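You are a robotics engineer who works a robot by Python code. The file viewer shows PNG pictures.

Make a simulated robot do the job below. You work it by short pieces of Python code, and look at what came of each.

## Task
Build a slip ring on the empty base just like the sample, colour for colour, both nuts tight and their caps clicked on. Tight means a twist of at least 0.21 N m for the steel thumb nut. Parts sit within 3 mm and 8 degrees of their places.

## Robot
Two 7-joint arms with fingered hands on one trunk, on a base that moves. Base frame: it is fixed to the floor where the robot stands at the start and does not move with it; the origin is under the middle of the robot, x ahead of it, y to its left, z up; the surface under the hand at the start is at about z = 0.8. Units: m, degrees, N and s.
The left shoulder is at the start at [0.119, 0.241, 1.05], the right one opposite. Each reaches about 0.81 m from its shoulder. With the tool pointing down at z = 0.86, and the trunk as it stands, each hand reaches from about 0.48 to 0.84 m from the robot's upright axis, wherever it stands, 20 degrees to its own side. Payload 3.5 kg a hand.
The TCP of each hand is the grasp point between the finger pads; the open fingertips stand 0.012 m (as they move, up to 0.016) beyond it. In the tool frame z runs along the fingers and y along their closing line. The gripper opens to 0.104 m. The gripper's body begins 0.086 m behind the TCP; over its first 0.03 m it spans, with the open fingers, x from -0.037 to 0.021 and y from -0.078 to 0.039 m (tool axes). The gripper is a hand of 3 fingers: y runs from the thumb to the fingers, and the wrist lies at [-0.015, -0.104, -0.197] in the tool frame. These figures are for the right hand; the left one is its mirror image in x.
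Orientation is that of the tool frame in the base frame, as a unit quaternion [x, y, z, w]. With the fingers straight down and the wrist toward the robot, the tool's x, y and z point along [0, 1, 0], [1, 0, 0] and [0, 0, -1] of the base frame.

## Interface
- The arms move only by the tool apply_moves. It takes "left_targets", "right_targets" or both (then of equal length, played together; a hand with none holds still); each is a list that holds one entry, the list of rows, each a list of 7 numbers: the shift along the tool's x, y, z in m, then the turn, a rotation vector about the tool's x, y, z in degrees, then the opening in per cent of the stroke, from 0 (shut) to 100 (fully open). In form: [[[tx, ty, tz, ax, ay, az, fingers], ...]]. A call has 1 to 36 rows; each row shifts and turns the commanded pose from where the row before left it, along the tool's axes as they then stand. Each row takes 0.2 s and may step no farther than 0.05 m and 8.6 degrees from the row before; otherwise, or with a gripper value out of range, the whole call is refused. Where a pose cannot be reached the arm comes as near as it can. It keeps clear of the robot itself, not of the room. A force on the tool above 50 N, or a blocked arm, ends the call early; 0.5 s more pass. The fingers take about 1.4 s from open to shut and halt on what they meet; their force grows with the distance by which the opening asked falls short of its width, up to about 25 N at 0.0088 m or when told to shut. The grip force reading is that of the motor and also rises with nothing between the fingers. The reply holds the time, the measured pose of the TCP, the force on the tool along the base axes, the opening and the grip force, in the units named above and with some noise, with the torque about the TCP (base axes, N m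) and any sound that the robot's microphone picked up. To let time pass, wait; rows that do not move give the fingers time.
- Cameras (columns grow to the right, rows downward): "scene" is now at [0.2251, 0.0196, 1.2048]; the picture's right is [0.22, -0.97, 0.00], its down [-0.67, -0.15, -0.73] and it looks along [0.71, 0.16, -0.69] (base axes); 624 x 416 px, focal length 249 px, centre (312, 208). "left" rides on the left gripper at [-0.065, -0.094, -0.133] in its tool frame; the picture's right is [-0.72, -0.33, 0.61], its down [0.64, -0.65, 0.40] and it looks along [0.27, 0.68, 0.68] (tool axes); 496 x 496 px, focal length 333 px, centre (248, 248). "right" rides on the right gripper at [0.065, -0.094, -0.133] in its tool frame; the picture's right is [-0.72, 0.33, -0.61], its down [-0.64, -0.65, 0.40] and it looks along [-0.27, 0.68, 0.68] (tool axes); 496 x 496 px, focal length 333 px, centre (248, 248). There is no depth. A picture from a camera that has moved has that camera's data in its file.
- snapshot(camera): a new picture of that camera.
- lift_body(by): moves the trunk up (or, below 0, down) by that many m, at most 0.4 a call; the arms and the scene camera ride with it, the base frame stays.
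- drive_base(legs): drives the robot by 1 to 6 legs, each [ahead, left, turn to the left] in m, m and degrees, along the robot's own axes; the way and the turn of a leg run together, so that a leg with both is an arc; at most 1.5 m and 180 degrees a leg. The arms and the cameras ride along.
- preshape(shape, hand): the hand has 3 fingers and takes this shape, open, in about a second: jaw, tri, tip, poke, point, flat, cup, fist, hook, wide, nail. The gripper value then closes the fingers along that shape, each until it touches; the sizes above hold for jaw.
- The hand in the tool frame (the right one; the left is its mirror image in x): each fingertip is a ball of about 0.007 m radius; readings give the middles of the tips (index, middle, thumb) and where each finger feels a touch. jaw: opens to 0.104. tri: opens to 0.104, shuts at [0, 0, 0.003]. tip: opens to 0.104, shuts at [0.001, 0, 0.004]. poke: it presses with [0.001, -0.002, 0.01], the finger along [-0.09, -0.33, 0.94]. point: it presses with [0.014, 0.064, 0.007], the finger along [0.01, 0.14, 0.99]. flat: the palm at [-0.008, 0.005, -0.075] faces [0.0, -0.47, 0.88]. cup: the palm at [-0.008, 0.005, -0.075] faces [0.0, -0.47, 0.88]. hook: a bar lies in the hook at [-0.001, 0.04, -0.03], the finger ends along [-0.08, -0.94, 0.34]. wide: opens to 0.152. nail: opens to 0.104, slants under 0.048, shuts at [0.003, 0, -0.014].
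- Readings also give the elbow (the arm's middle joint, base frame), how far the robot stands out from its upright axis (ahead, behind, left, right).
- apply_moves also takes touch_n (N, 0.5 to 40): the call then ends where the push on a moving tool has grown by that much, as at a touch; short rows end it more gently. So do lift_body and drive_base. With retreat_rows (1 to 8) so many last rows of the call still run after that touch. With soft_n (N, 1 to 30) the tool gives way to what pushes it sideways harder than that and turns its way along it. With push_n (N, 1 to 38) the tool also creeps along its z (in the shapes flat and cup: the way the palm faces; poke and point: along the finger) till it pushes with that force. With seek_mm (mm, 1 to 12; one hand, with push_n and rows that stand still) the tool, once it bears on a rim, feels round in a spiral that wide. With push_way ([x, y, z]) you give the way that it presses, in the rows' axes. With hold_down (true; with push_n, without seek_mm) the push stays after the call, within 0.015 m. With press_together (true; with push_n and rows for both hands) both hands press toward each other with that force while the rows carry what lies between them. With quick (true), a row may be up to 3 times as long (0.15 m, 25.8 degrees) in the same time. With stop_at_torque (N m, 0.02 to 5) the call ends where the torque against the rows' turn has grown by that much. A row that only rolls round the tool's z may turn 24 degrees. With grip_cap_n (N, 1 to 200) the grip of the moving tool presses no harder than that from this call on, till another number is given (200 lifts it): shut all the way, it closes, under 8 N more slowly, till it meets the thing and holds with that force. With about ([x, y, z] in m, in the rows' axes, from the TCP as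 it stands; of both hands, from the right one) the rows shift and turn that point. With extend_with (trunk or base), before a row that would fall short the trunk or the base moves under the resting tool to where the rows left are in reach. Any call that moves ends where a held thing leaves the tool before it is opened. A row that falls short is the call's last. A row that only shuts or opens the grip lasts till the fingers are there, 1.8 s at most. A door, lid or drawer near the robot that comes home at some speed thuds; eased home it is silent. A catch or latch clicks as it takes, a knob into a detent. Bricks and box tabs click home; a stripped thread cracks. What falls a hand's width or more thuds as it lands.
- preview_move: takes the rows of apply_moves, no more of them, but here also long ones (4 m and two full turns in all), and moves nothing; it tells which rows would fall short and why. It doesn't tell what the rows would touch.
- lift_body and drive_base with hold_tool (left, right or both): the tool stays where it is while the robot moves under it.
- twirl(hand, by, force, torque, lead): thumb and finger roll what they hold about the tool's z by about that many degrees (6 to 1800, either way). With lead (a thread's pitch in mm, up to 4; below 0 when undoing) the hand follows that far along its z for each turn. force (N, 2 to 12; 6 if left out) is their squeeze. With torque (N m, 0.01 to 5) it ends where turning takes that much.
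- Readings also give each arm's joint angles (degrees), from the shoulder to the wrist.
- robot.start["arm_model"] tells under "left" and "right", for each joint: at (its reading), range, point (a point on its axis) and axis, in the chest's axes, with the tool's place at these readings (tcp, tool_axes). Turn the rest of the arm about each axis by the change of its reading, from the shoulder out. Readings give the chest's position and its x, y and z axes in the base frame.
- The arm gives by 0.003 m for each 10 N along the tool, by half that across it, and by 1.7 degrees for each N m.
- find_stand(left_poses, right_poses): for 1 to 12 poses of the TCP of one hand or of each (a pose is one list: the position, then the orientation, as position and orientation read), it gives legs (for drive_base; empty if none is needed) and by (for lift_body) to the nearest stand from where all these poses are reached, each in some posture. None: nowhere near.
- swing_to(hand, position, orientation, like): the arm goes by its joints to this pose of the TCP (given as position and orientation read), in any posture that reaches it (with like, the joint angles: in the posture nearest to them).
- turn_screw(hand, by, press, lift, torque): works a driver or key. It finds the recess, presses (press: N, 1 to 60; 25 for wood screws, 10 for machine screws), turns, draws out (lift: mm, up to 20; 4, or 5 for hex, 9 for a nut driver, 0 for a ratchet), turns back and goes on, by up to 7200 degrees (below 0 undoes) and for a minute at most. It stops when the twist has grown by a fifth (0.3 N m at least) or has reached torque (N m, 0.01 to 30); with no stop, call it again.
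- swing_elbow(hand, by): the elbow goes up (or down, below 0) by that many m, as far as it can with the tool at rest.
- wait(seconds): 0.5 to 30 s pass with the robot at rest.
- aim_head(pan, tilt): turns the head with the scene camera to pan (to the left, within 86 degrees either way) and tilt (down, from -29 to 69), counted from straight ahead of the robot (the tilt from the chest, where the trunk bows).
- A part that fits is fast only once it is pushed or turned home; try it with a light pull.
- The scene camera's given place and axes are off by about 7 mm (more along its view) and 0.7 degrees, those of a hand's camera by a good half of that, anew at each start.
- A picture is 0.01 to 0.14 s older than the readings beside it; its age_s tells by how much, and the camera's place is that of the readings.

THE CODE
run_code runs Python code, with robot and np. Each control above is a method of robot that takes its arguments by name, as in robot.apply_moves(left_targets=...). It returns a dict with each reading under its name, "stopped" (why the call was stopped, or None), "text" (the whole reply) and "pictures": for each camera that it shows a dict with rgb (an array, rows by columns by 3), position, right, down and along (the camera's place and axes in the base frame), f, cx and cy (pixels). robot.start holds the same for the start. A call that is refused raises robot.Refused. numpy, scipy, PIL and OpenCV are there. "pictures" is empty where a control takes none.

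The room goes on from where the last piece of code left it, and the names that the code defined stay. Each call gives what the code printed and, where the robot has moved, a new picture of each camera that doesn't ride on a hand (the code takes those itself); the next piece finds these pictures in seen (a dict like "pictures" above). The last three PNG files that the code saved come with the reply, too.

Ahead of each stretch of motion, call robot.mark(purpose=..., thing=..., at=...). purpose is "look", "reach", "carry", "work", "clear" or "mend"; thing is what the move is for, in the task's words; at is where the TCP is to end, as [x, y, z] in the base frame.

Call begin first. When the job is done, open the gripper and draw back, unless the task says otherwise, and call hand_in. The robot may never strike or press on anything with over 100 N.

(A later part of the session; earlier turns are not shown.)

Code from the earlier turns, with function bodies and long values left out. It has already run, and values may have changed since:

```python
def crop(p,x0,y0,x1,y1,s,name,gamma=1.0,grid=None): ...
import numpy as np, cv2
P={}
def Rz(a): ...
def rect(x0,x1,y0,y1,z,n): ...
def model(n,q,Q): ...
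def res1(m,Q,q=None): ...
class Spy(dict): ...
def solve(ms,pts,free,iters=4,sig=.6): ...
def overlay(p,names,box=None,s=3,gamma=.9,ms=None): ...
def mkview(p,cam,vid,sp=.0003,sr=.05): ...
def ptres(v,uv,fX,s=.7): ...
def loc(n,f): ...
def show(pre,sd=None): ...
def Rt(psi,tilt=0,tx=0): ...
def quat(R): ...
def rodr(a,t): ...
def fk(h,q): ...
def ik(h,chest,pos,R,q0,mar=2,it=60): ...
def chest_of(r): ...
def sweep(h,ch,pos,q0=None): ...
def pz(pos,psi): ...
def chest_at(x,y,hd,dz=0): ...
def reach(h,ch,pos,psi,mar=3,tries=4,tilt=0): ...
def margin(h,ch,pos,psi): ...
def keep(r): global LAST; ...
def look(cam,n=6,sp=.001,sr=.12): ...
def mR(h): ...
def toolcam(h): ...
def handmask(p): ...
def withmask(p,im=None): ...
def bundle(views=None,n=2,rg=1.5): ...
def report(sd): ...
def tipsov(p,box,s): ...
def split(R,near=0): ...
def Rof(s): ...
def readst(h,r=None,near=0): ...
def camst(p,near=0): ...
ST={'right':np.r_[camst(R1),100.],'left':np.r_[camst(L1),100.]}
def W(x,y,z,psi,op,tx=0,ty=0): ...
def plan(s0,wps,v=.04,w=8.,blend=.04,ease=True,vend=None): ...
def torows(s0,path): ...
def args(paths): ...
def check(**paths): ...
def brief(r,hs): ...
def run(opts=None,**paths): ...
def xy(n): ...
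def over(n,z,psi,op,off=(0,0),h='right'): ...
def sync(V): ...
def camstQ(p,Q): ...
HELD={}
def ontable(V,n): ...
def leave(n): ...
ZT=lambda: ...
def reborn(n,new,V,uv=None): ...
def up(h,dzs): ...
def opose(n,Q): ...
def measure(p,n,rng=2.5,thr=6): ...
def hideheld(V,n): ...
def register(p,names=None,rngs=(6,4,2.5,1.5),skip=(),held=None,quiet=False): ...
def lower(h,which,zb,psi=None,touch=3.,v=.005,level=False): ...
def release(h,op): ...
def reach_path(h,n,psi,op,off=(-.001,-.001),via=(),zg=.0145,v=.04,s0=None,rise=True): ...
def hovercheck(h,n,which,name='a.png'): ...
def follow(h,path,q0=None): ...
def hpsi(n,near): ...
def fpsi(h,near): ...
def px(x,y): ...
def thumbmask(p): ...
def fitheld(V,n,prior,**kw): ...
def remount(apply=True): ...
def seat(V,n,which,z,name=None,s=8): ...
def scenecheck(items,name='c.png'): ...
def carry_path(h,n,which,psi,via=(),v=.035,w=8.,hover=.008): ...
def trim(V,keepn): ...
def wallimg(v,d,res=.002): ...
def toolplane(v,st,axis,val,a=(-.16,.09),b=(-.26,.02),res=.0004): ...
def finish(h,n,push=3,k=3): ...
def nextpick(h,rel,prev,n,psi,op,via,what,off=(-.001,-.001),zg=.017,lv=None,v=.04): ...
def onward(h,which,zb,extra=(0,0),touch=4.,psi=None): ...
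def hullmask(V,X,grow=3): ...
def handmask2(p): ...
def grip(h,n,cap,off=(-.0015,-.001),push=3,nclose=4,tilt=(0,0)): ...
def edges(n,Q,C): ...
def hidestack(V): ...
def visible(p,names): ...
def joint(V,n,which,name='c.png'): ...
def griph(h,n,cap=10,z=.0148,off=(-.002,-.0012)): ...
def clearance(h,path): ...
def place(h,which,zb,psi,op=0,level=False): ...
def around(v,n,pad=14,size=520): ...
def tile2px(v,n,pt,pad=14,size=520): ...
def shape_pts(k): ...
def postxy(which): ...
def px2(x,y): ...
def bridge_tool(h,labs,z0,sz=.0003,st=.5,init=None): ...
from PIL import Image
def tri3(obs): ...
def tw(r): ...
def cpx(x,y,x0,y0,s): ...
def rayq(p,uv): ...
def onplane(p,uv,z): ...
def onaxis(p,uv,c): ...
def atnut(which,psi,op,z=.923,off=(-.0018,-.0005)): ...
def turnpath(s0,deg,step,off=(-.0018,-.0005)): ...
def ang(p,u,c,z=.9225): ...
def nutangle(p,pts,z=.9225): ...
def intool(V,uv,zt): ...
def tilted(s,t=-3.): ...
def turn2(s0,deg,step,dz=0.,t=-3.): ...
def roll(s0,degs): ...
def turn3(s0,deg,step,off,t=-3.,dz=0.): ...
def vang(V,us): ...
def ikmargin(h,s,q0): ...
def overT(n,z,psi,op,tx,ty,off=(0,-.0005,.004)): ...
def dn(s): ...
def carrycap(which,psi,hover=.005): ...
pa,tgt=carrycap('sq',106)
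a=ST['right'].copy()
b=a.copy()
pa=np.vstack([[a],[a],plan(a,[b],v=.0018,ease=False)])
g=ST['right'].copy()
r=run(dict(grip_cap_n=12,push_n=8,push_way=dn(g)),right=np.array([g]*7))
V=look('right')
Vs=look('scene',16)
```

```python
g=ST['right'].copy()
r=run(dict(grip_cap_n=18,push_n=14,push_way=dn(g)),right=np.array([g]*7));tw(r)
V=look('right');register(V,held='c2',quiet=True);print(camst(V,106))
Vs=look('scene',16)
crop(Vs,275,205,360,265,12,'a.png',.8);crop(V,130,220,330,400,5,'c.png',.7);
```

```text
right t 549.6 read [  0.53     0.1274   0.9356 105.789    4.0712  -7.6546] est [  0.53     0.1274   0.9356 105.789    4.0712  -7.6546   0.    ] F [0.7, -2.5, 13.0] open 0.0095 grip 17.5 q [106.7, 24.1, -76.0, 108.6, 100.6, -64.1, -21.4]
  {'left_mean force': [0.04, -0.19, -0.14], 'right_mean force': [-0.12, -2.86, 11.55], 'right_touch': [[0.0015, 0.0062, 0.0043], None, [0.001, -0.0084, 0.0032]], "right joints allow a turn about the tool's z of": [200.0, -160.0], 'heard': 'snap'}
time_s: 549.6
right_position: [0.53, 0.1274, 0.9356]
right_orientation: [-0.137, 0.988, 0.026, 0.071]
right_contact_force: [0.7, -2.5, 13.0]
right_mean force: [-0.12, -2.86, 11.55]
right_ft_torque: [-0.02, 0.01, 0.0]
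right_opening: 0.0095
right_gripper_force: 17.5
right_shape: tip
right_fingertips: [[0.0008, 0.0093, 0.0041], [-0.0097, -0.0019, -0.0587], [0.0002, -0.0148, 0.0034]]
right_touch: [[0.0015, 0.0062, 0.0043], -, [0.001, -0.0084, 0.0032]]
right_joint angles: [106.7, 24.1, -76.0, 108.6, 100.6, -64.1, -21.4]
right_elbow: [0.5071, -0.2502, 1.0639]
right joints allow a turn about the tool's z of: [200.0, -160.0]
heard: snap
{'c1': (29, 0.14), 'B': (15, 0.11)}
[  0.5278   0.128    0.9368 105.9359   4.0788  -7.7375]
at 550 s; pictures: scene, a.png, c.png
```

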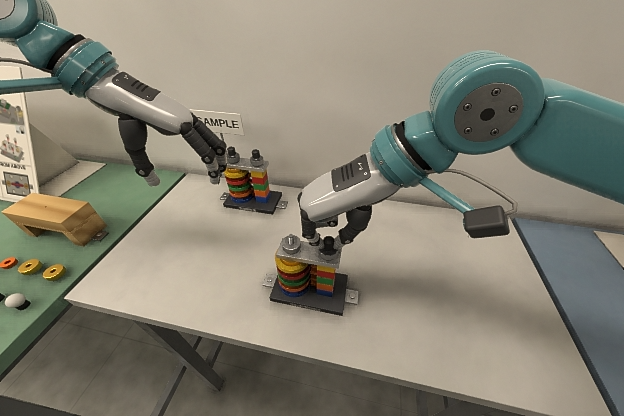

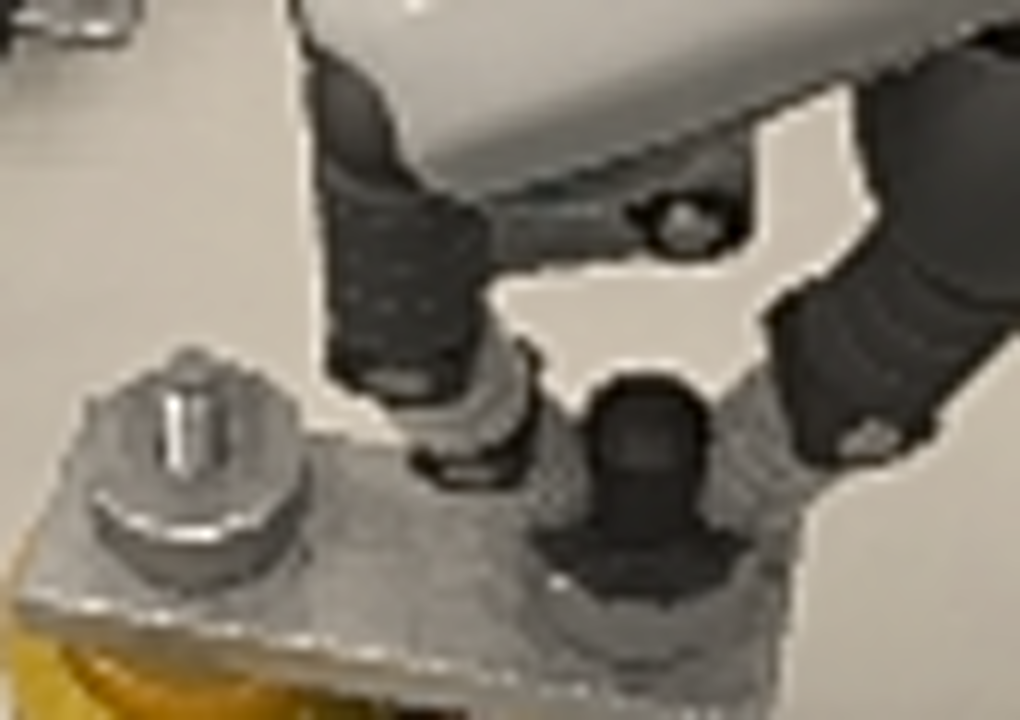

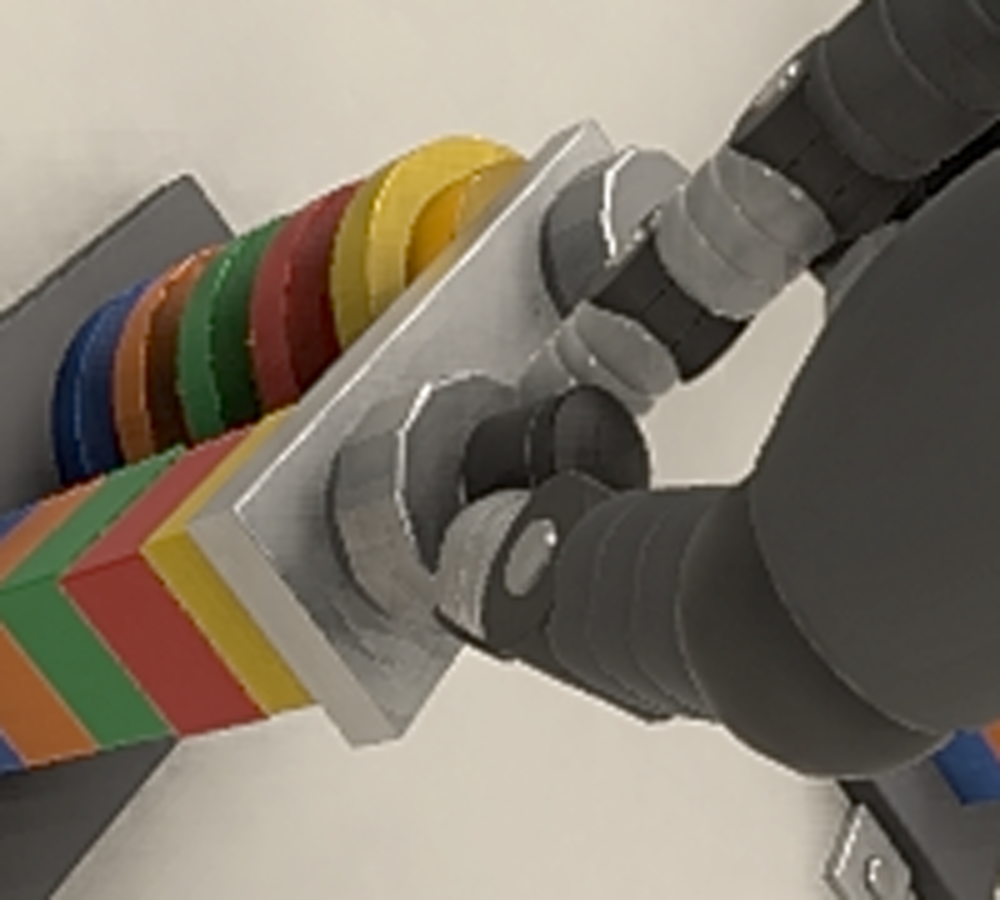

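```python
g=ST['right'].copy()
r=run(dict(grip_cap_n=10,push_n=2.5,push_way=[-x for x in dn(g)]),right=np.array([g]*5));tw(r)
V=look('right');register(V,held='c2',quiet=True);print(camst(V,106))
Vs=look('scene',16)
crop(Vs,275,205,360,265,12,'a.png',.8);crop(V,130,220,330,400,5,'c.png',.7);
```

```text
right t 551.0 read [  0.5294   0.1295   0.942  106.0166   3.811   -7.337 ] est [  0.5294   0.1295   0.942  106.0166   3.811   -7.337    0.    ] F [0.3, -0.2, 0.3] open 0.011 grip 10.6 q [107.3, 23.6, -75.3, 107.9, 101.5, -65.1, -21.4]
  {'left_mean force': [0.19, -0.07, -0.08], 'right_mean force': [0.19, -0.8, 1.05], 'right_touch': [[0.0006, 0.006, 0.0033], None, [0.0015, -0.0088, 0.002]], "right joints allow a turn about the tool's z of": [200.0, -150.0], 'heard': 'pop'}
time_s: 551.0
right_position: [0.5294, 0.1295, 0.942]
right_orientation: [-0.139, 0.988, 0.024, 0.068]
right_contact_force: [0.3, -0.2, 0.3]
right_mean force: [0.19, -0.8, 1.05]
right_ft_torque: [-0.02, 0.02, 0.01]
right_opening: 0.011
right_gripper_force: 10.6
right_shape: tip
right_fingertips: [[0.0007, 0.0092, 0.0036], [-0.0097, -0.0019, -0.0587], [0.0013, -0.0134, 0.003]]
right_touch: [[0.0006, 0.006, 0.0033], -, [0.0015, -0.0088, 0.002]]
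right_joint angles: [107.3, 23.6, -75.3, 107.9, 101.5, -65.1, -21.4]
right_elbow: [0.511, -0.2502, 1.065]
right joints allow a turn about the tool's z of: [200.0, -150.0]
heard: pop
{'c1': (29, 0.12), 'B': (11, 0.0)}
[  0.528    0.1286   0.9438 105.9804   3.7473  -7.3846]
at 551 s; pictures: scene, a.png, c.png
```

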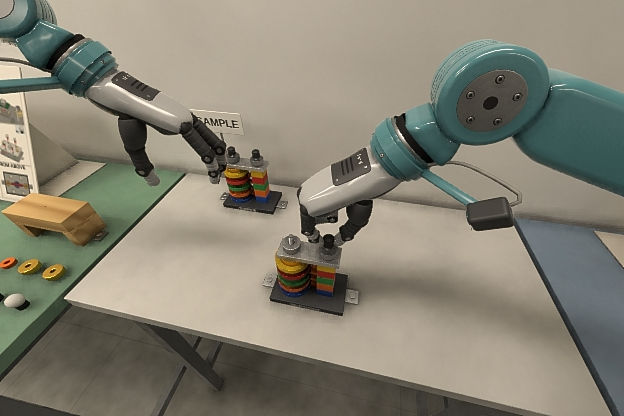

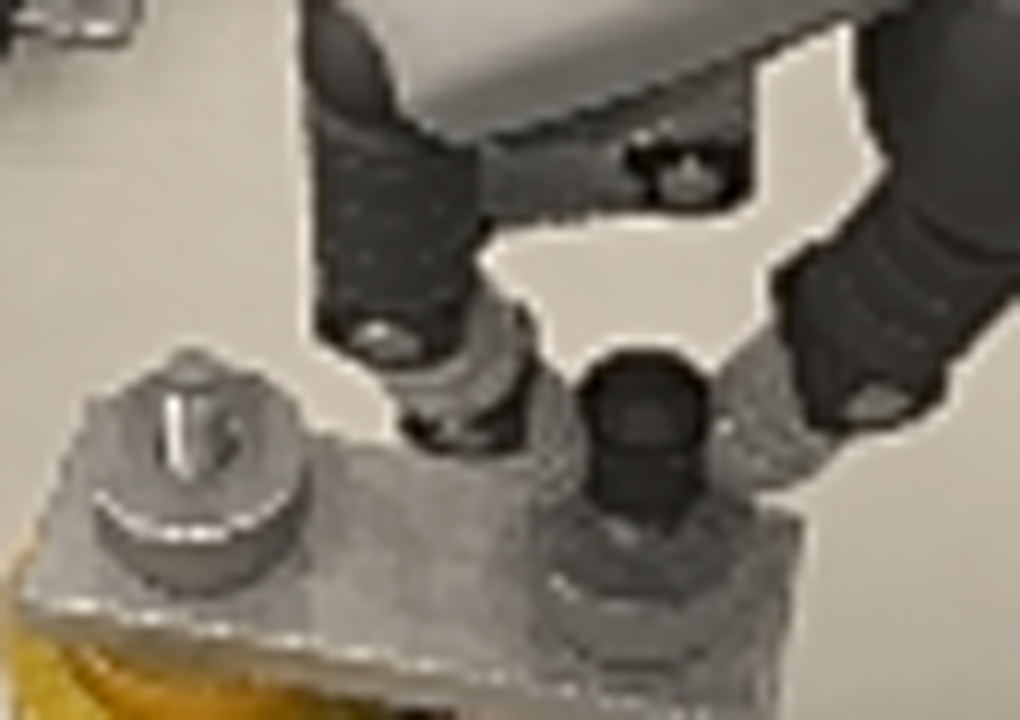

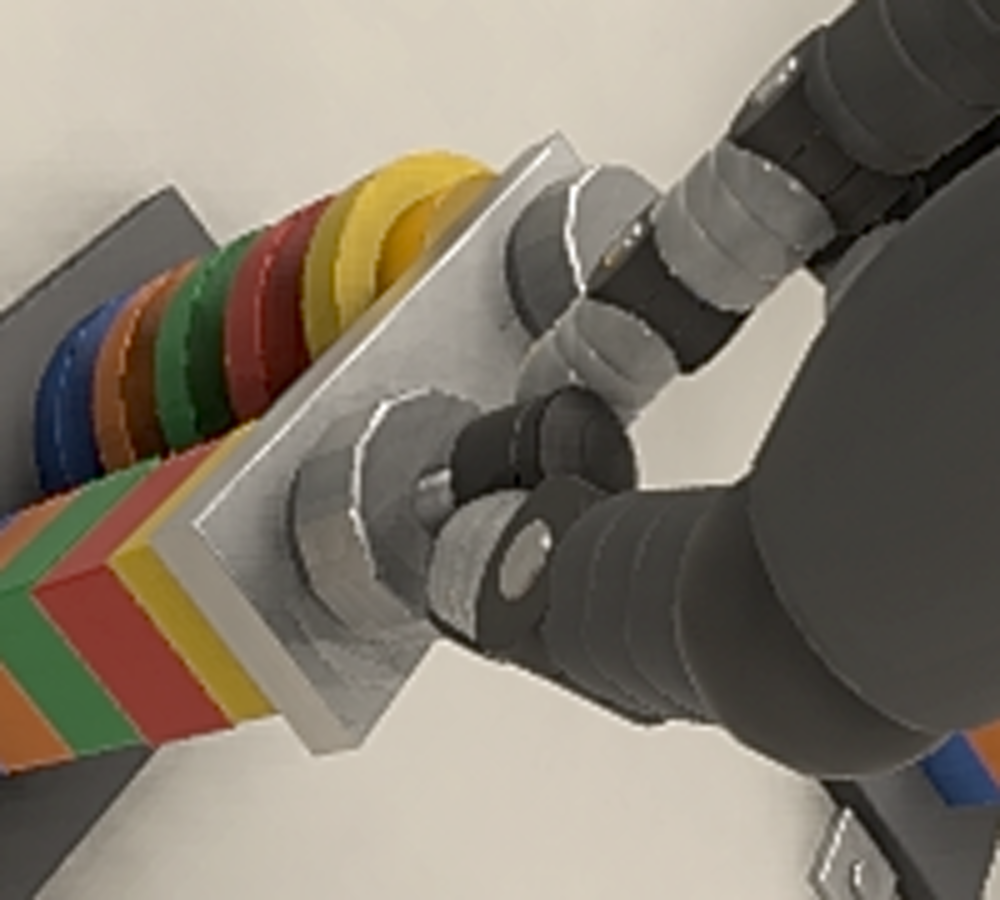

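```python
g=ST['right'].copy()
robot.mark(purpose='mend',thing='cap',at=[float(g[0]),float(g[1]),.937])
r=run(dict(grip_cap_n=18,push_n=14,push_way=dn(g)),right=np.array([g]*9));tw(r)
V=look('right');register(V,held='c2',quiet=True);print(camst(V,106))
Vs=look('scene',16)
crop(Vs,275,205,360,265,12,'a.png',.8);crop(V,130,220,330,400,5,'c.png',.7);
```

```text
right t 553.0 read [  0.5299   0.1275   0.9367 105.9028   4.1761  -7.5203] est [  0.5299   0.1275   0.9367 105.9028   4.1761  -7.5203   0.    ] F [0.1, -3.7, 13.5] open 0.0106 grip 17.2 q [106.3, 24.0, -75.6, 108.5, 100.3, -64.3, -21.4]
  {'left_mean force': [0.26, 0.25, -0.05], 'right_mean force': [0.47, -3.03, 10.72], 'right_touch': [[0.0001, 0.0065, 0.0038], None, [0.0008, -0.0087, 0.0031]], "right joints allow a turn about the tool's z of": [200.0, -160.0], 'heard': 'snap'}
time_s: 553.0
right_position: [0.5299, 0.1275, 0.9367]
right_orientation: [-0.138, 0.988, 0.027, 0.07]
right_contact_force: [0.1, -3.7, 13.5]
right_mean force: [0.47, -3.03, 10.72]
right_ft_torque: [0.01, 0.02, -0.02]
right_opening: 0.0106
right_gripper_force: 17.2
right_shape: tip
right_fingertips: [[0.0009, 0.0084, 0.0027], [-0.0097, -0.0019, -0.0587], [0.0013, -0.0134, 0.003]]
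right_touch: [[0.0001, 0.0065, 0.0038], -, [0.0008, -0.0087, 0.0031]]
right_joint angles: [106.3, 24.0, -75.6, 108.5, 100.3, -64.3, -21.4]
right_elbow: [0.5112, -0.2519, 1.0627]
right joints allow a turn about the tool's z of: [200.0, -160.0]
heard: snap
{'c1': (29, 0.11), 'B': (16, 0.1)}
[  0.5284   0.1281   0.9367 105.8757   4.1167  -7.6399]
at 553 s; pictures: scene, a.png, c.png
```

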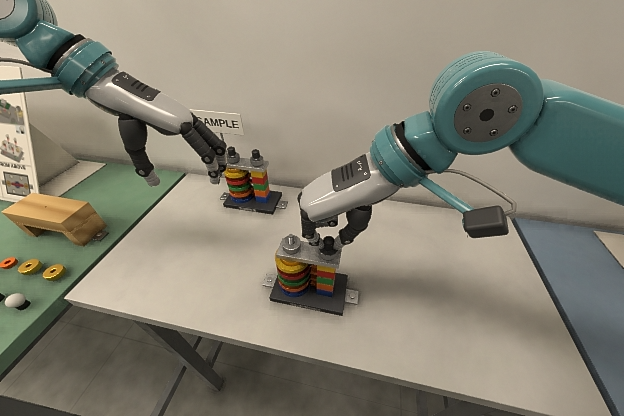

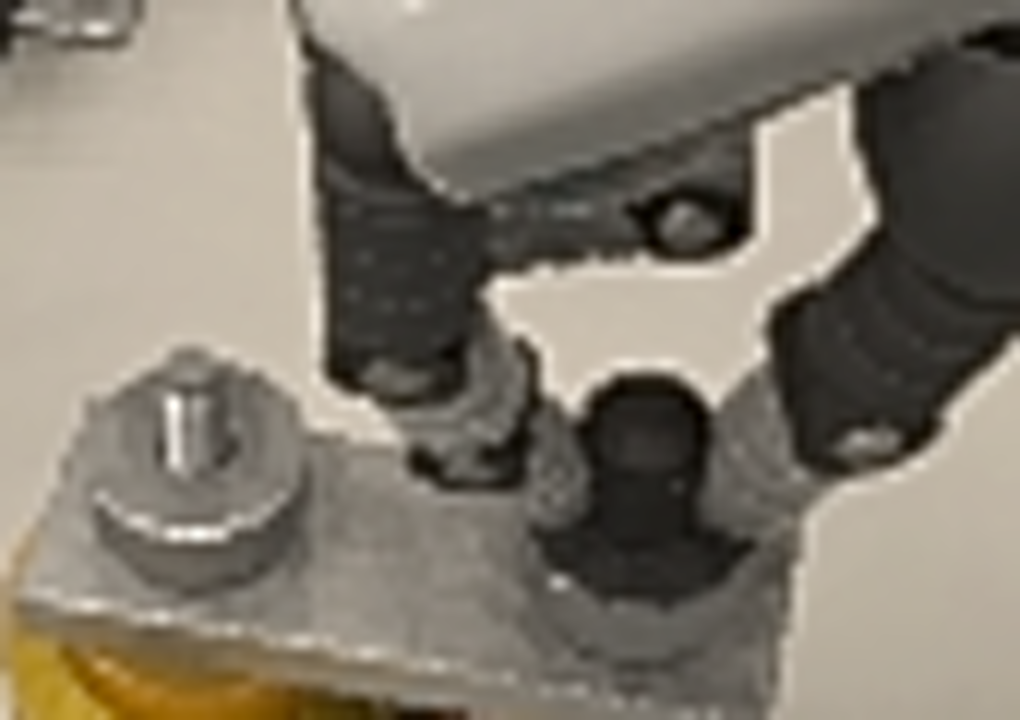

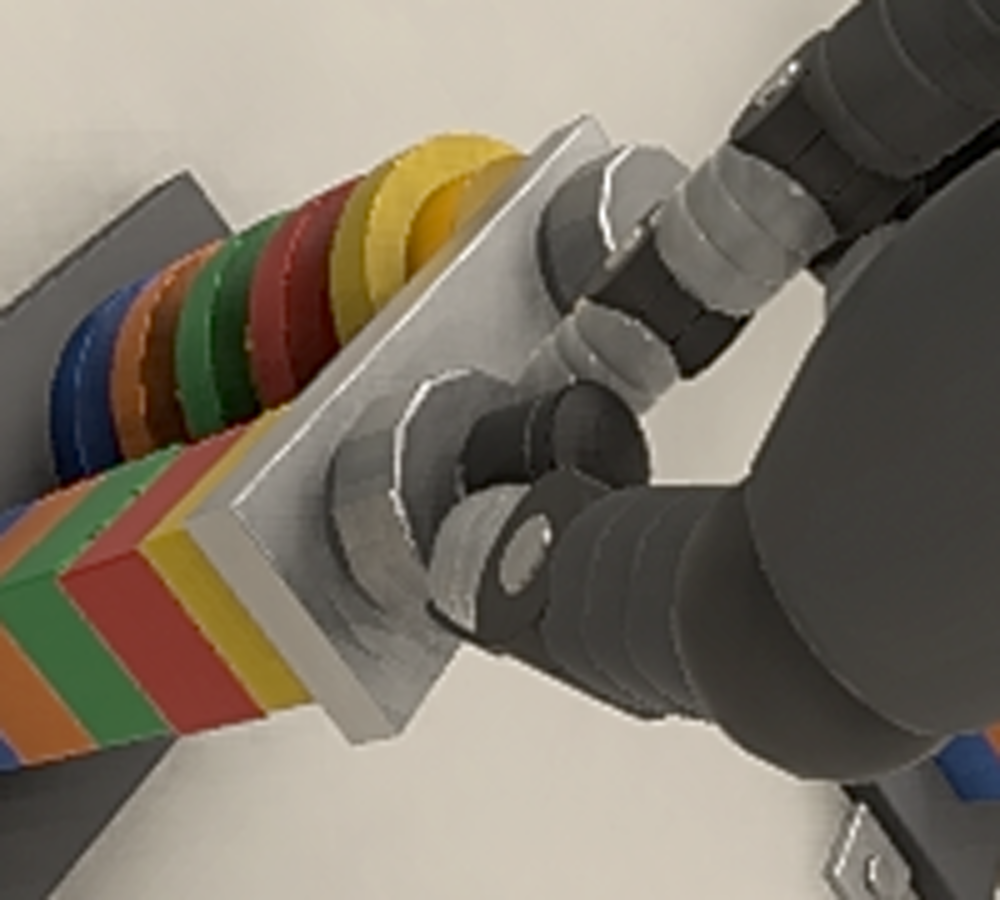

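```python
robot.mark(purpose='clear',thing='cap',at=[0.53,0.127,0.965])
r=release('right',30);tw(r)
V=look('right');register(V,quiet=True);print(camst(V,106))
Vs=look('scene',16);register(Vs,quiet=True,rngs=(4,2.5,1.5))
crop(Vs,275,205,360,265,12,'a.png',.8);crop(V,130,220,330,400,5,'c.png',.7)
VL=look('left',10);Image.fromarray(VL['rgb']).resize((992,992),Image.BICUBIC).save('b.png')
```

```text
right t 555.7 read [  0.5293   0.1278   0.9374 105.9028   4.1761  -7.5203] est [  0.5299   0.1275   0.9367 105.9028   4.1761  -7.5203  30.    ] F [0.0, -0.1, 0.9] open 0.0316 grip 0.1 q [106.4, 24.0, -75.3, 108.5, 100.4, -64.5, -21.4]
  {'left_mean force': [-0.08, 0.25, -0.04], 'right_mean force': [-0.19, -0.3, 0.26], "right joints allow a turn about the tool's z of": [200.0, -160.0]}
time_s: 555.7
right_position: [0.5293, 0.1278, 0.9374]
right_orientation: [-0.138, 0.988, 0.027, 0.07]
right_contact_force: [0.0, -0.1, 0.9]
right_mean force: [-0.19, -0.3, 0.26]
right_ft_torque: [0.03, -0.03, 0.01]
right_opening: 0.0316
right_gripper_force: 0.1
right_shape: tip
right_fingertips: [[0.0, 0.0235, 0.0044], [-0.0084, -0.0045, -0.0483], [-0.0004, -0.0247, 0.003]]
right_joint angles: [106.4, 24.0, -75.3, 108.5, 100.4, -64.5, -21.4]
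right_elbow: [0.509, -0.2493, 1.0633]
right joints allow a turn about the tool's z of: [200.0, -160.0]
{'c1': (29, 0.11), 'B': (17, 0.11), 'tsq': (1, 1.74)}
[  0.5288   0.128    0.9378 105.8814   4.211   -7.6916]
{'c1': (14, 0.58), 'B': (28, 0.12), 'trd': (22, 0.12), 'tsq': (7, 0.89)}
at 556 s; pictures: scene, a.png, c.png, b.png
```

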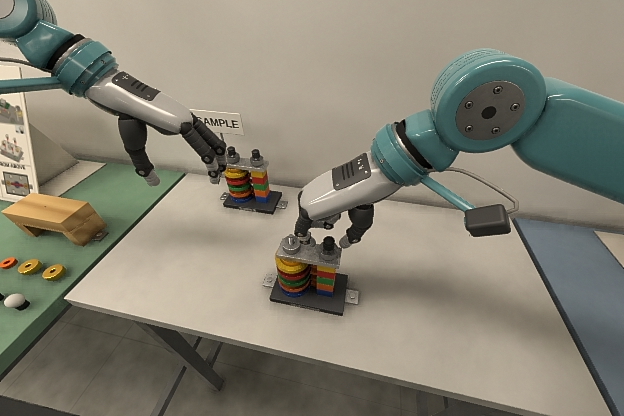

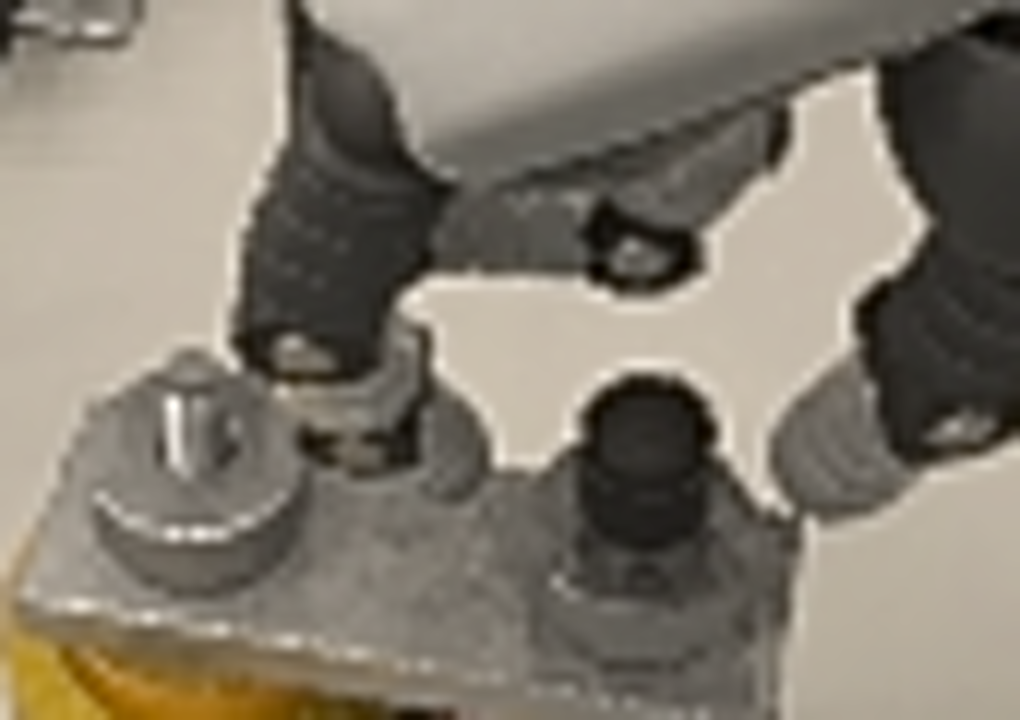

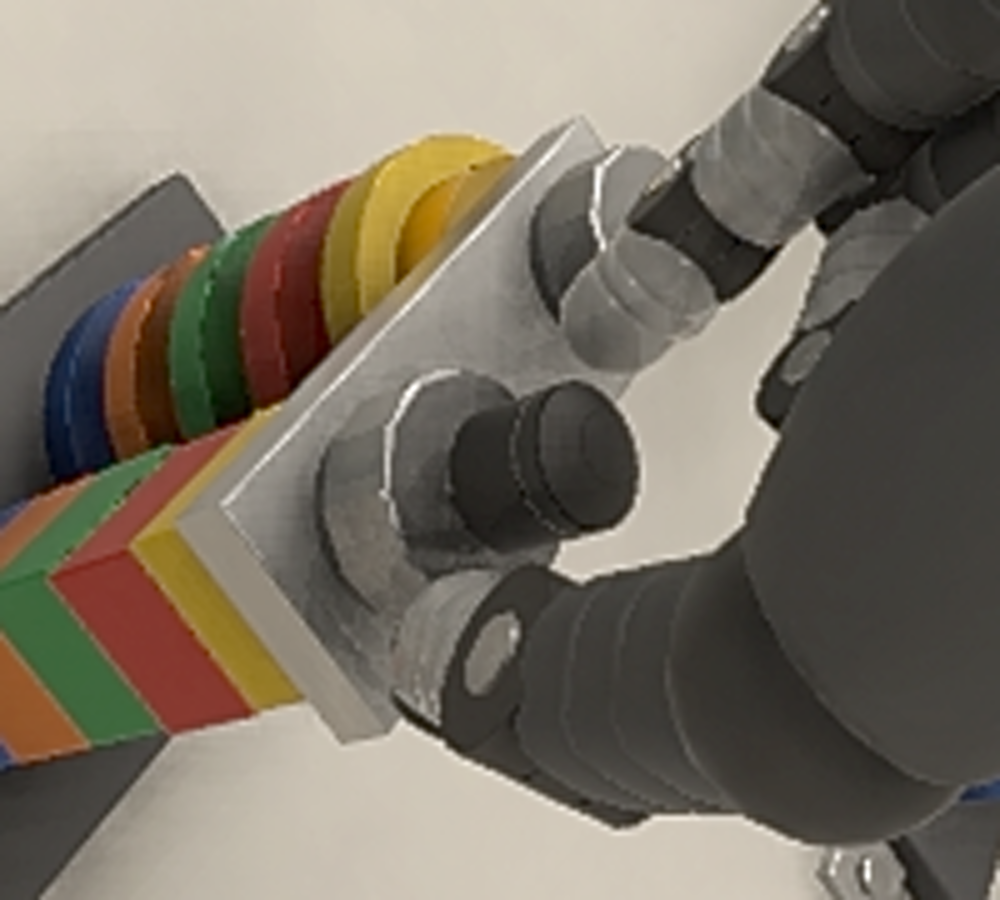

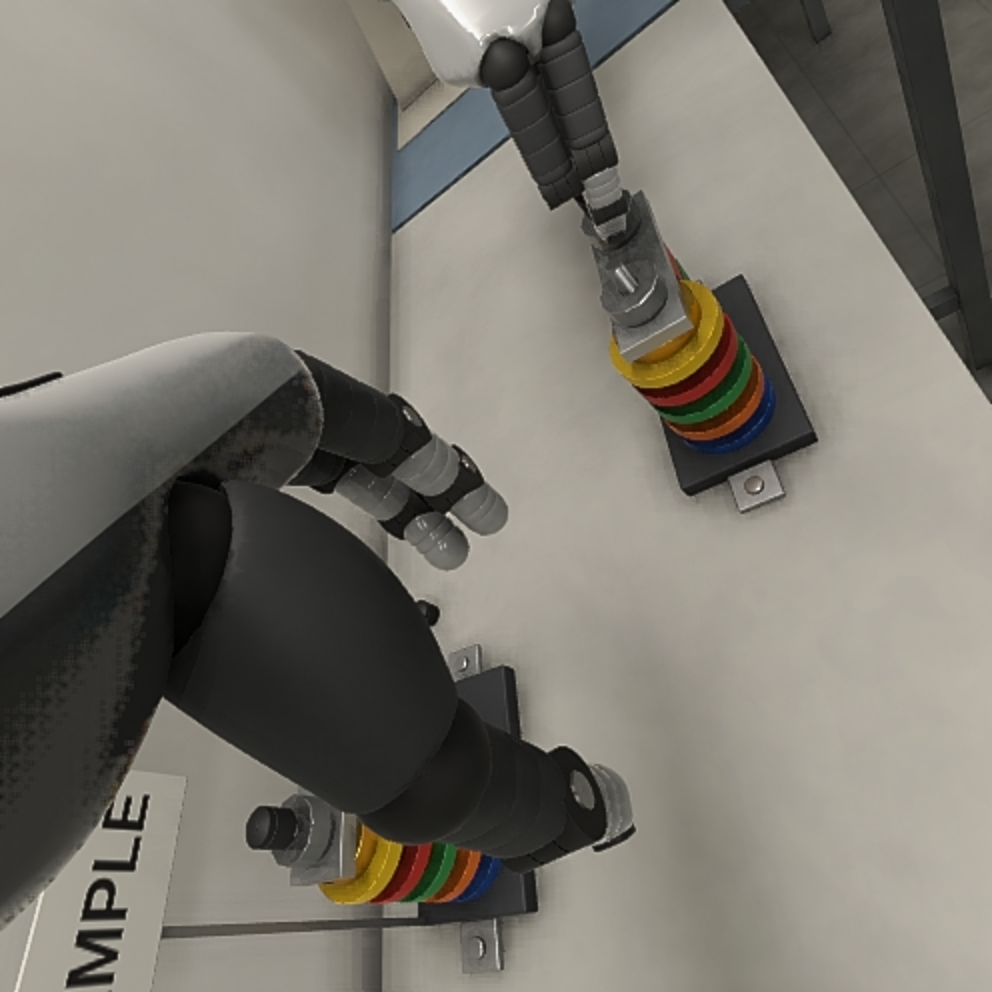

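```python
sync(V);ST['right'][6]=30
s=ST['right'].copy();u=s.copy();u[2]=.968;u[0]+=.012
hv=overT('c1',P['zt']+.05,64,32,-2.1,-7.9);hv[0]-=.004
m=W(.67,.185,.955,74,32,-1,-8)
pa=plan(s,[u,m,hv],v=.035,w=8.3,blend=.03)
g=overT('c1',P['zt']+.013,64,28,-2.1,-7.9,(0,-.0008,.004))
print(follow('right',pa),follow('right',np.vstack([pa,[g]])),clearance('right',[g]))
robot.mark(purpose='reach',thing='cap',at=[float(x) for x in g[:3]])
if check(right=pa):
    r=run(right=pa);print(r['right_fingertips'])
    V=look('right');register(V,quiet=False);print(sync(V),hv)
    print(ontable(V,'c1')[0])
    Image.fromarray(overlay(V,V['objs'],None,2,.8)).save('a.png')
    Image.fromarray(around(V,'c1',20)).save('b.png')
```

```text
(np.float64(0.0001), array([103., -10., -86.,  43.,  84., -52., -11.])) (np.float64(0.0002), array([100., -12., -87.,  39.,  84., -48., -14.])) {'wall': (0.011, 'pip')}
right 11 rows; near: {'sq': (0.01, 'thumb'), 'rd': (0.018, 'fing'), 'wall': (0.015, 'pip')}
right t 558.4 read [ 0.7462  0.2314  0.8375 64.0452 -2.5596 -7.5316] est [ 0.7462  0.2314  0.8375 64.0452 -2.5596 -7.5316 32.    ] F [-0.1, -1.0, -0.7] open 0.0331 grip 0.0 q [102.3, -11.0, -86.2, 40.5, 84.0, -51.6, -12.4]
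  {"right joints allow a turn about the tool's z of": [60.0, -10.0]}
[[-0.0006, 0.0245, 0.0046], [-0.0086, -0.0032, -0.0473], [0.0004, -0.0244, 0.0035]]
R222.p0=-0.24±0.63  R222.r0=-0.01±0.11  R222.p1=-0.11±0.47  R222.r1=0.03±0.11  R222.p2=-0.49±0.72  R222.r2=-0.00±0.12
{'c1': (21, 0.12)}
[ 0.7467  0.2325  0.8374 64.0137 -2.566  -7.4485 32.    ] [ 0.7478  0.2335  0.8497 64.     -2.1    -7.9    32.    ]
[0.0004 0.0022 0.038 ]
at 558 s; pictures: scene, a.png, b.png
```

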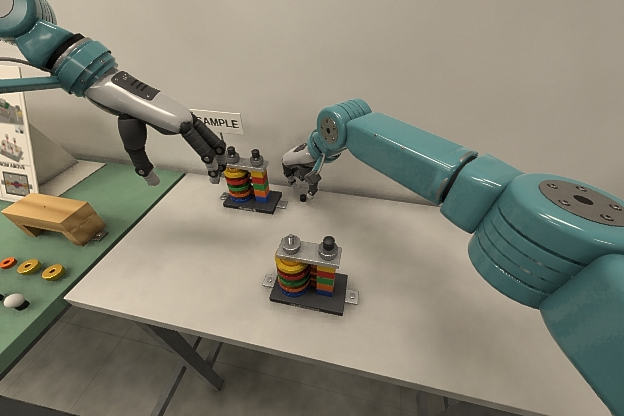

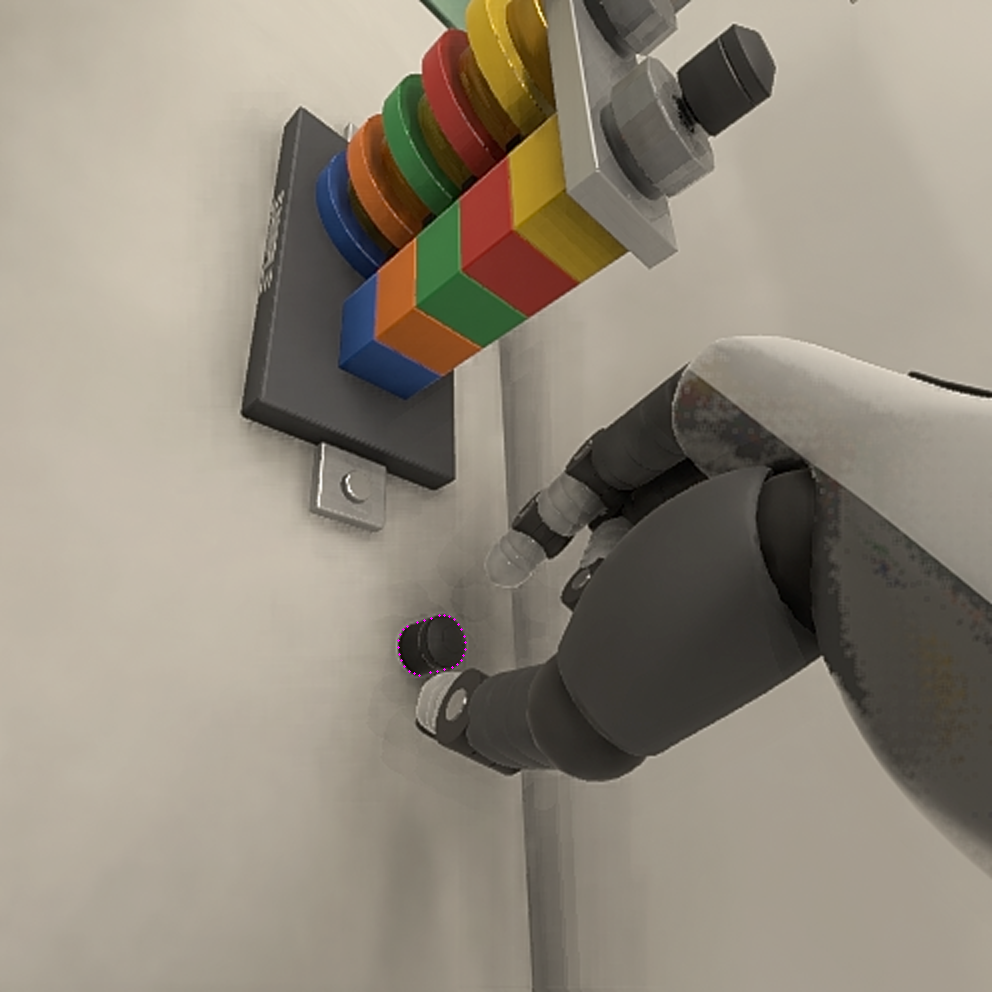

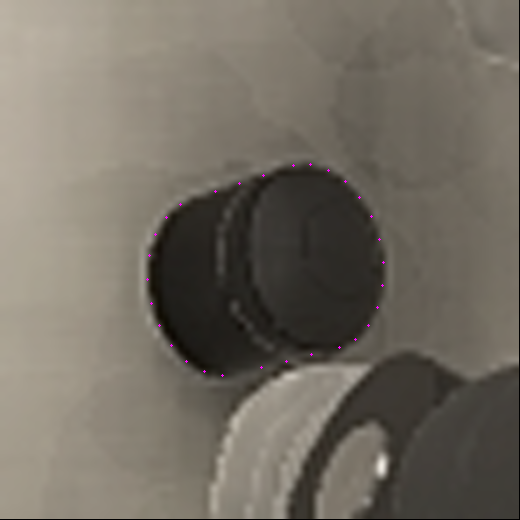

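```python
g=overT('c1',P['zt']+.0142,64,28,-2.1,-7.9,(0,-.0008,.004))
pa=plan(ST['right'],[g],v=.009)
if check(right=pa):
    r=run(dict(touch_n=4.),right=pa);print(r['right_fingertips'])
    V=look('right');register(V,quiet=True);print(camst(V,64),g)
    c_,M_=ontable(V,'c1');print('cap middle in tool',c_+M_@[0,0,.0095])
    Image.fromarray(overlay(V,['c1'],(170,230,330,390),5.5)).save('a.png')
```

```text
right 5 rows; near: {'wall': (0.011, 'pip')}
right t 559.9 read [ 0.7529  0.2337  0.8133 64.0452 -2.1382 -7.7462] est [ 0.752   0.2338  0.8139 64.     -2.1    -7.9    28.    ] F [0.5, 0.1, -0.1] open 0.0293 grip 0.0 q [99.4, -12.6, -85.8, 36.5, 83.6, -49.0, -15.7]
  {"right joints allow a turn about the tool's z of": [60.0, 0.0]}
[[-0.0004, 0.0226, 0.0044], [-0.0086, -0.0032, -0.0473], [0.0004, -0.0236, 0.0028]]
{'c1': (17, 0.12)}
[ 0.753   0.2341  0.8132 64.1308 -2.0006 -7.7514] [ 0.752   0.2338  0.8139 64.     -2.1    -7.9    28.    ]
cap middle in tool [ 0.0007 -0.0016  0.0038]
at 560 s; pictures: scene, a.png
```

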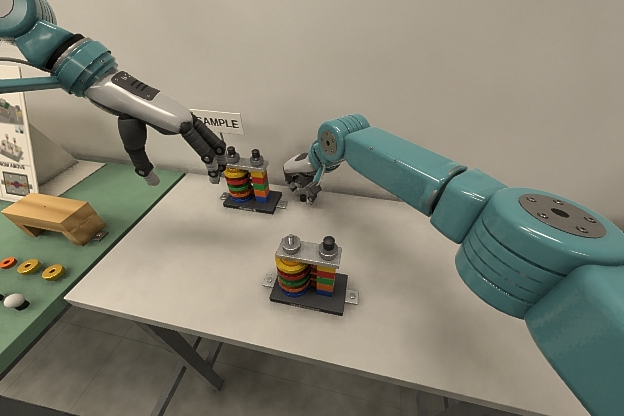

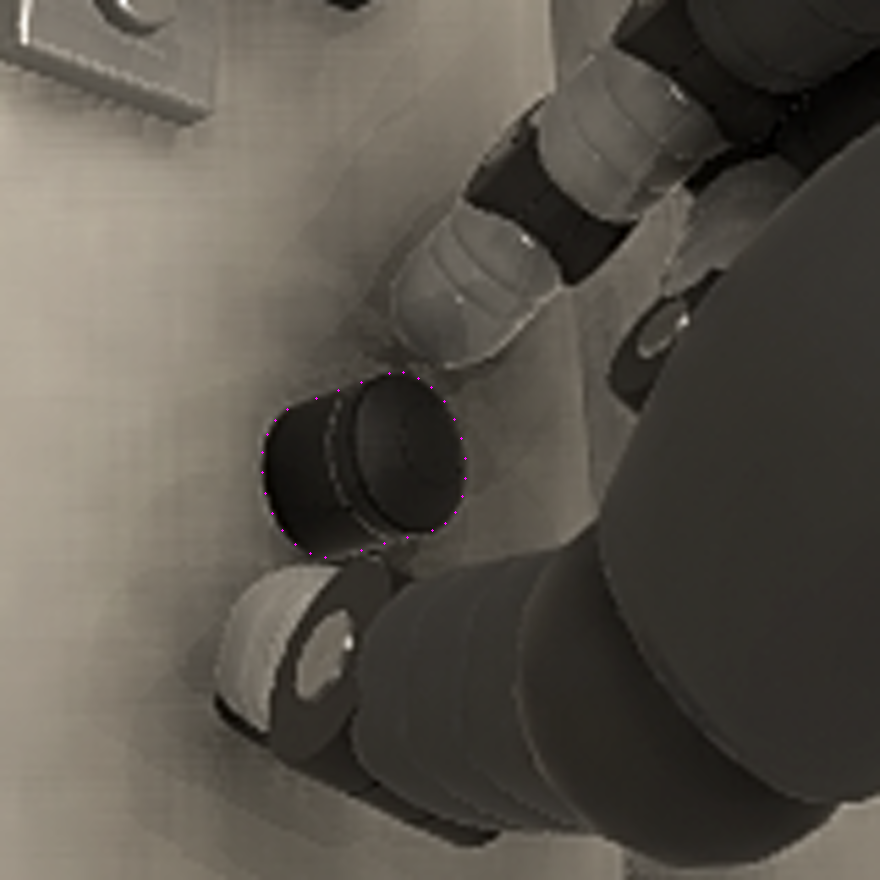

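```python
sync(V)
g=overT('c1',ST['right'][2],64,28,-2.1,-7.9,(0.0002,-.001,.0035));c=g.copy();c[6]=0
print(g-ST['right'])
r=run(dict(grip_cap_n=6,push_n=1.5,push_way=dn(g)),right=np.array([g,g,c,c,c,c,c]));print(r['right_fingertips'])
V=look('right');register(V,skip=('c1',),quiet=True);print(sync(V))
HELD['right']=fitheld(V,'c1',ontable(V,'c1'),sp=(.003,.003,.0003),st=1.5,sa=8)
Image.fromarray(overlay(V,['H'],(170,230,330,390),5.5,.6)).save('a.png')
```

```text
[-0.0007 -0.0003  0.     -0.1308 -0.0994 -0.1486  0.    ]
right t 562.3 read [ 0.752   0.2328  0.8134 64.0452 -2.1382 -7.7462] est [ 0.752   0.2328  0.8134 64.0452 -2.1382 -7.7462  0.    ] F [0.3, 0.1, 2.4] open 0.0091 grip 4.7 q [99.3, -12.3, -85.9, 37.2, 83.3, -48.9, -15.2]
  {'left_mean force': [0.23, 0.02, 0.1], 'right_mean force': [-0.07, -0.14, 1.44], 'right_touch': [[0.0005, 0.0048, 0.0023], None, [0.0006, -0.0123, 0.0052]], "right joints allow a turn about the tool's z of": [60.0, 0.0]}
[[0.0008, 0.0084, 0.0035], [-0.0078, -0.0026, -0.055], [0.0005, -0.0158, 0.0034]]
{}
[ 0.7522  0.2323  0.8131 63.9545 -2.0957 -7.7795  0.    ]
H.x=751.67±0.46  H.y=229.17±0.43  H.z=799.72±0.30  H.a=-0.00  H.tx=0.05±1.49  H.ty=-0.03±1.49
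held in tool mm [ 0.9 -3.4 13.3] edges 5 res 0.03
at 562 s; pictures: scene, a.png
```

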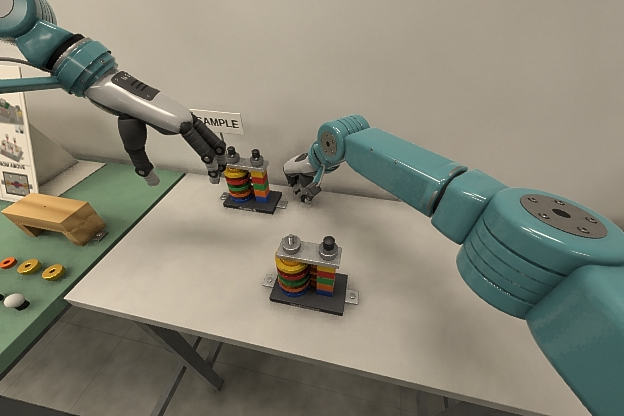

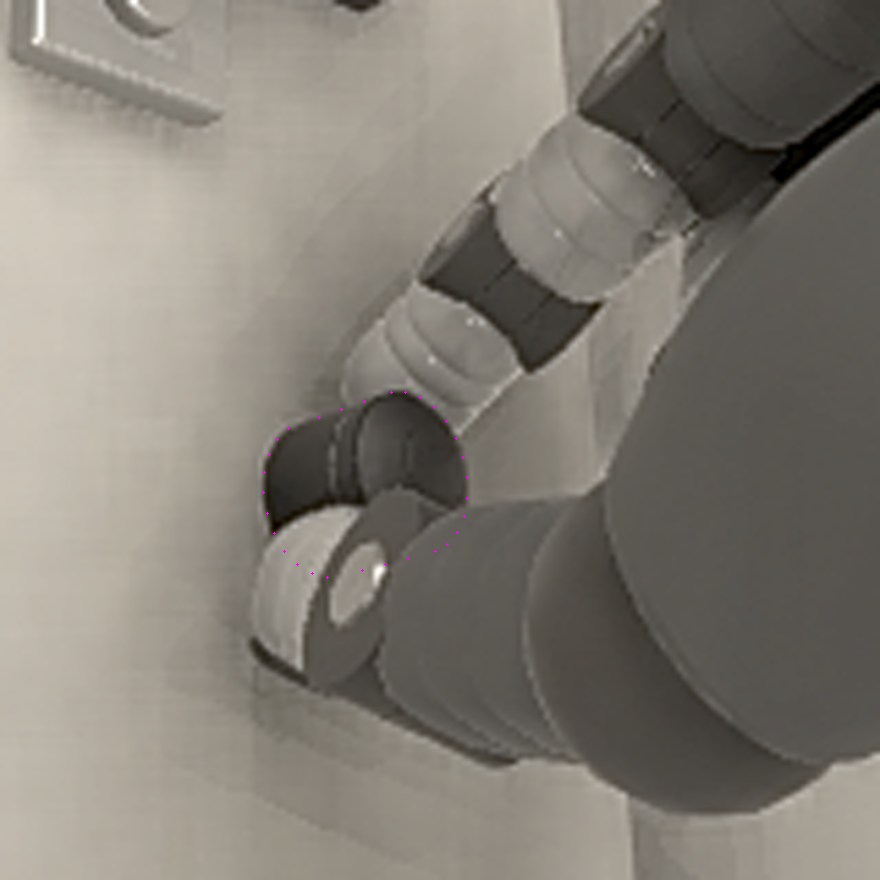

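```python
leave('c1')
pa,tgt=carrycap('rd',106,.007);print(tgt,follow('right',pa))
robot.mark(purpose='carry',thing='cap',at=[float(x) for x in tgt[:3]])
if check(right=pa):
    r=run(right=pa);print(r['right_fingertips'])
    V=look('right');register(V,held='c1',quiet=True);print(sync(V))
    HELD['right']=fitheld(V,'c1',HELD['right'],sp=(.001,.001,.0007),st=2.);print('cap - stud mm',(xy('H')-postxy('rd'))*1e3,P['H.z'])
    X=np.r_[xy('H'),P['H.z']]+shape_pts('cap')
    Vs=look('scene',16);Vs['hide']={'held':(hullmask(Vs,X,3),())};register(Vs,quiet=True,rngs=(4,2.5,1.5))
    VL=look('left',10);VL['hide']={'held':(hullmask(VL,X,3),())};register(VL,quiet=True,rngs=(4,2.5,1.5))
    Image.fromarray(overlay(Vs,['trd','tsq','H'],(257,205,342,265),12,.8)).save('a.png')
    Image.fromarray(overlay(VL,['trd','tsq','H'],(260,85,350,175),11,.7)).save('b.png')
    Image.fromarray(overlay(V,['trd','tsq','B','H'],(130,220,330,400),5,.7)).save('c.png')
```

```text
[  0.5236   0.1818   0.958  106.       3.5968  -7.1853   0.    ] (np.float64(0.0002), array([109.,  13., -75., 101.,  99., -66., -18.]))
right 14 rows; near: {'wall': (0.011, 'pip'), 'rd': (0.01, 'thumb'), 'sq': (0.024, 'thumb')}
right t 565.6 read [  0.5224   0.1818   0.9561 105.9028   3.4637  -7.3897] est [  0.5236   0.1818   0.958  106.       3.5968  -7.1853   0.    ] F [0.2, -0.7, 0.1] open 0.009 grip 2.7 q [108.9, 13.0, -74.9, 100.4, 99.0, -66.2, -17.7]
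  {'right_touch': [[0.0011, 0.005, 0.0033], None, [0.0001, -0.0096, 0.0025]], "right joints allow a turn about the tool's z of": [180.0, -110.0]}
[[0.0014, 0.0099, 0.0043], [-0.0078, -0.0026, -0.055], [0.0005, -0.0158, 0.0034]]
{'B': (7, 0.13), 'trd': (7, 0.16), 'tsq': (7, 0.42)}
[  0.5219   0.1833   0.955  106.0724   3.3472  -7.3057   0.    ]
H.x=523.28±0.28  H.y=180.58±0.61  H.z=941.62±0.60  H.a=42.09  H.tx=-0.20±1.97  H.ty=-0.16±1.95
held in tool mm [ 1.3 -3.3 13.3] edges 6 res 0.08
cap - stud mm [-2.09    1.4663] 0.9416161919936183
{'B': (27, 0.15), 'trd': (4, 0.54), 'tsq': (11, 0.85)}
{'B': (20, 0.12), 'tsq': (5, 1.05)}
at 566 s; pictures: scene, a.png, b.png, c.png
```

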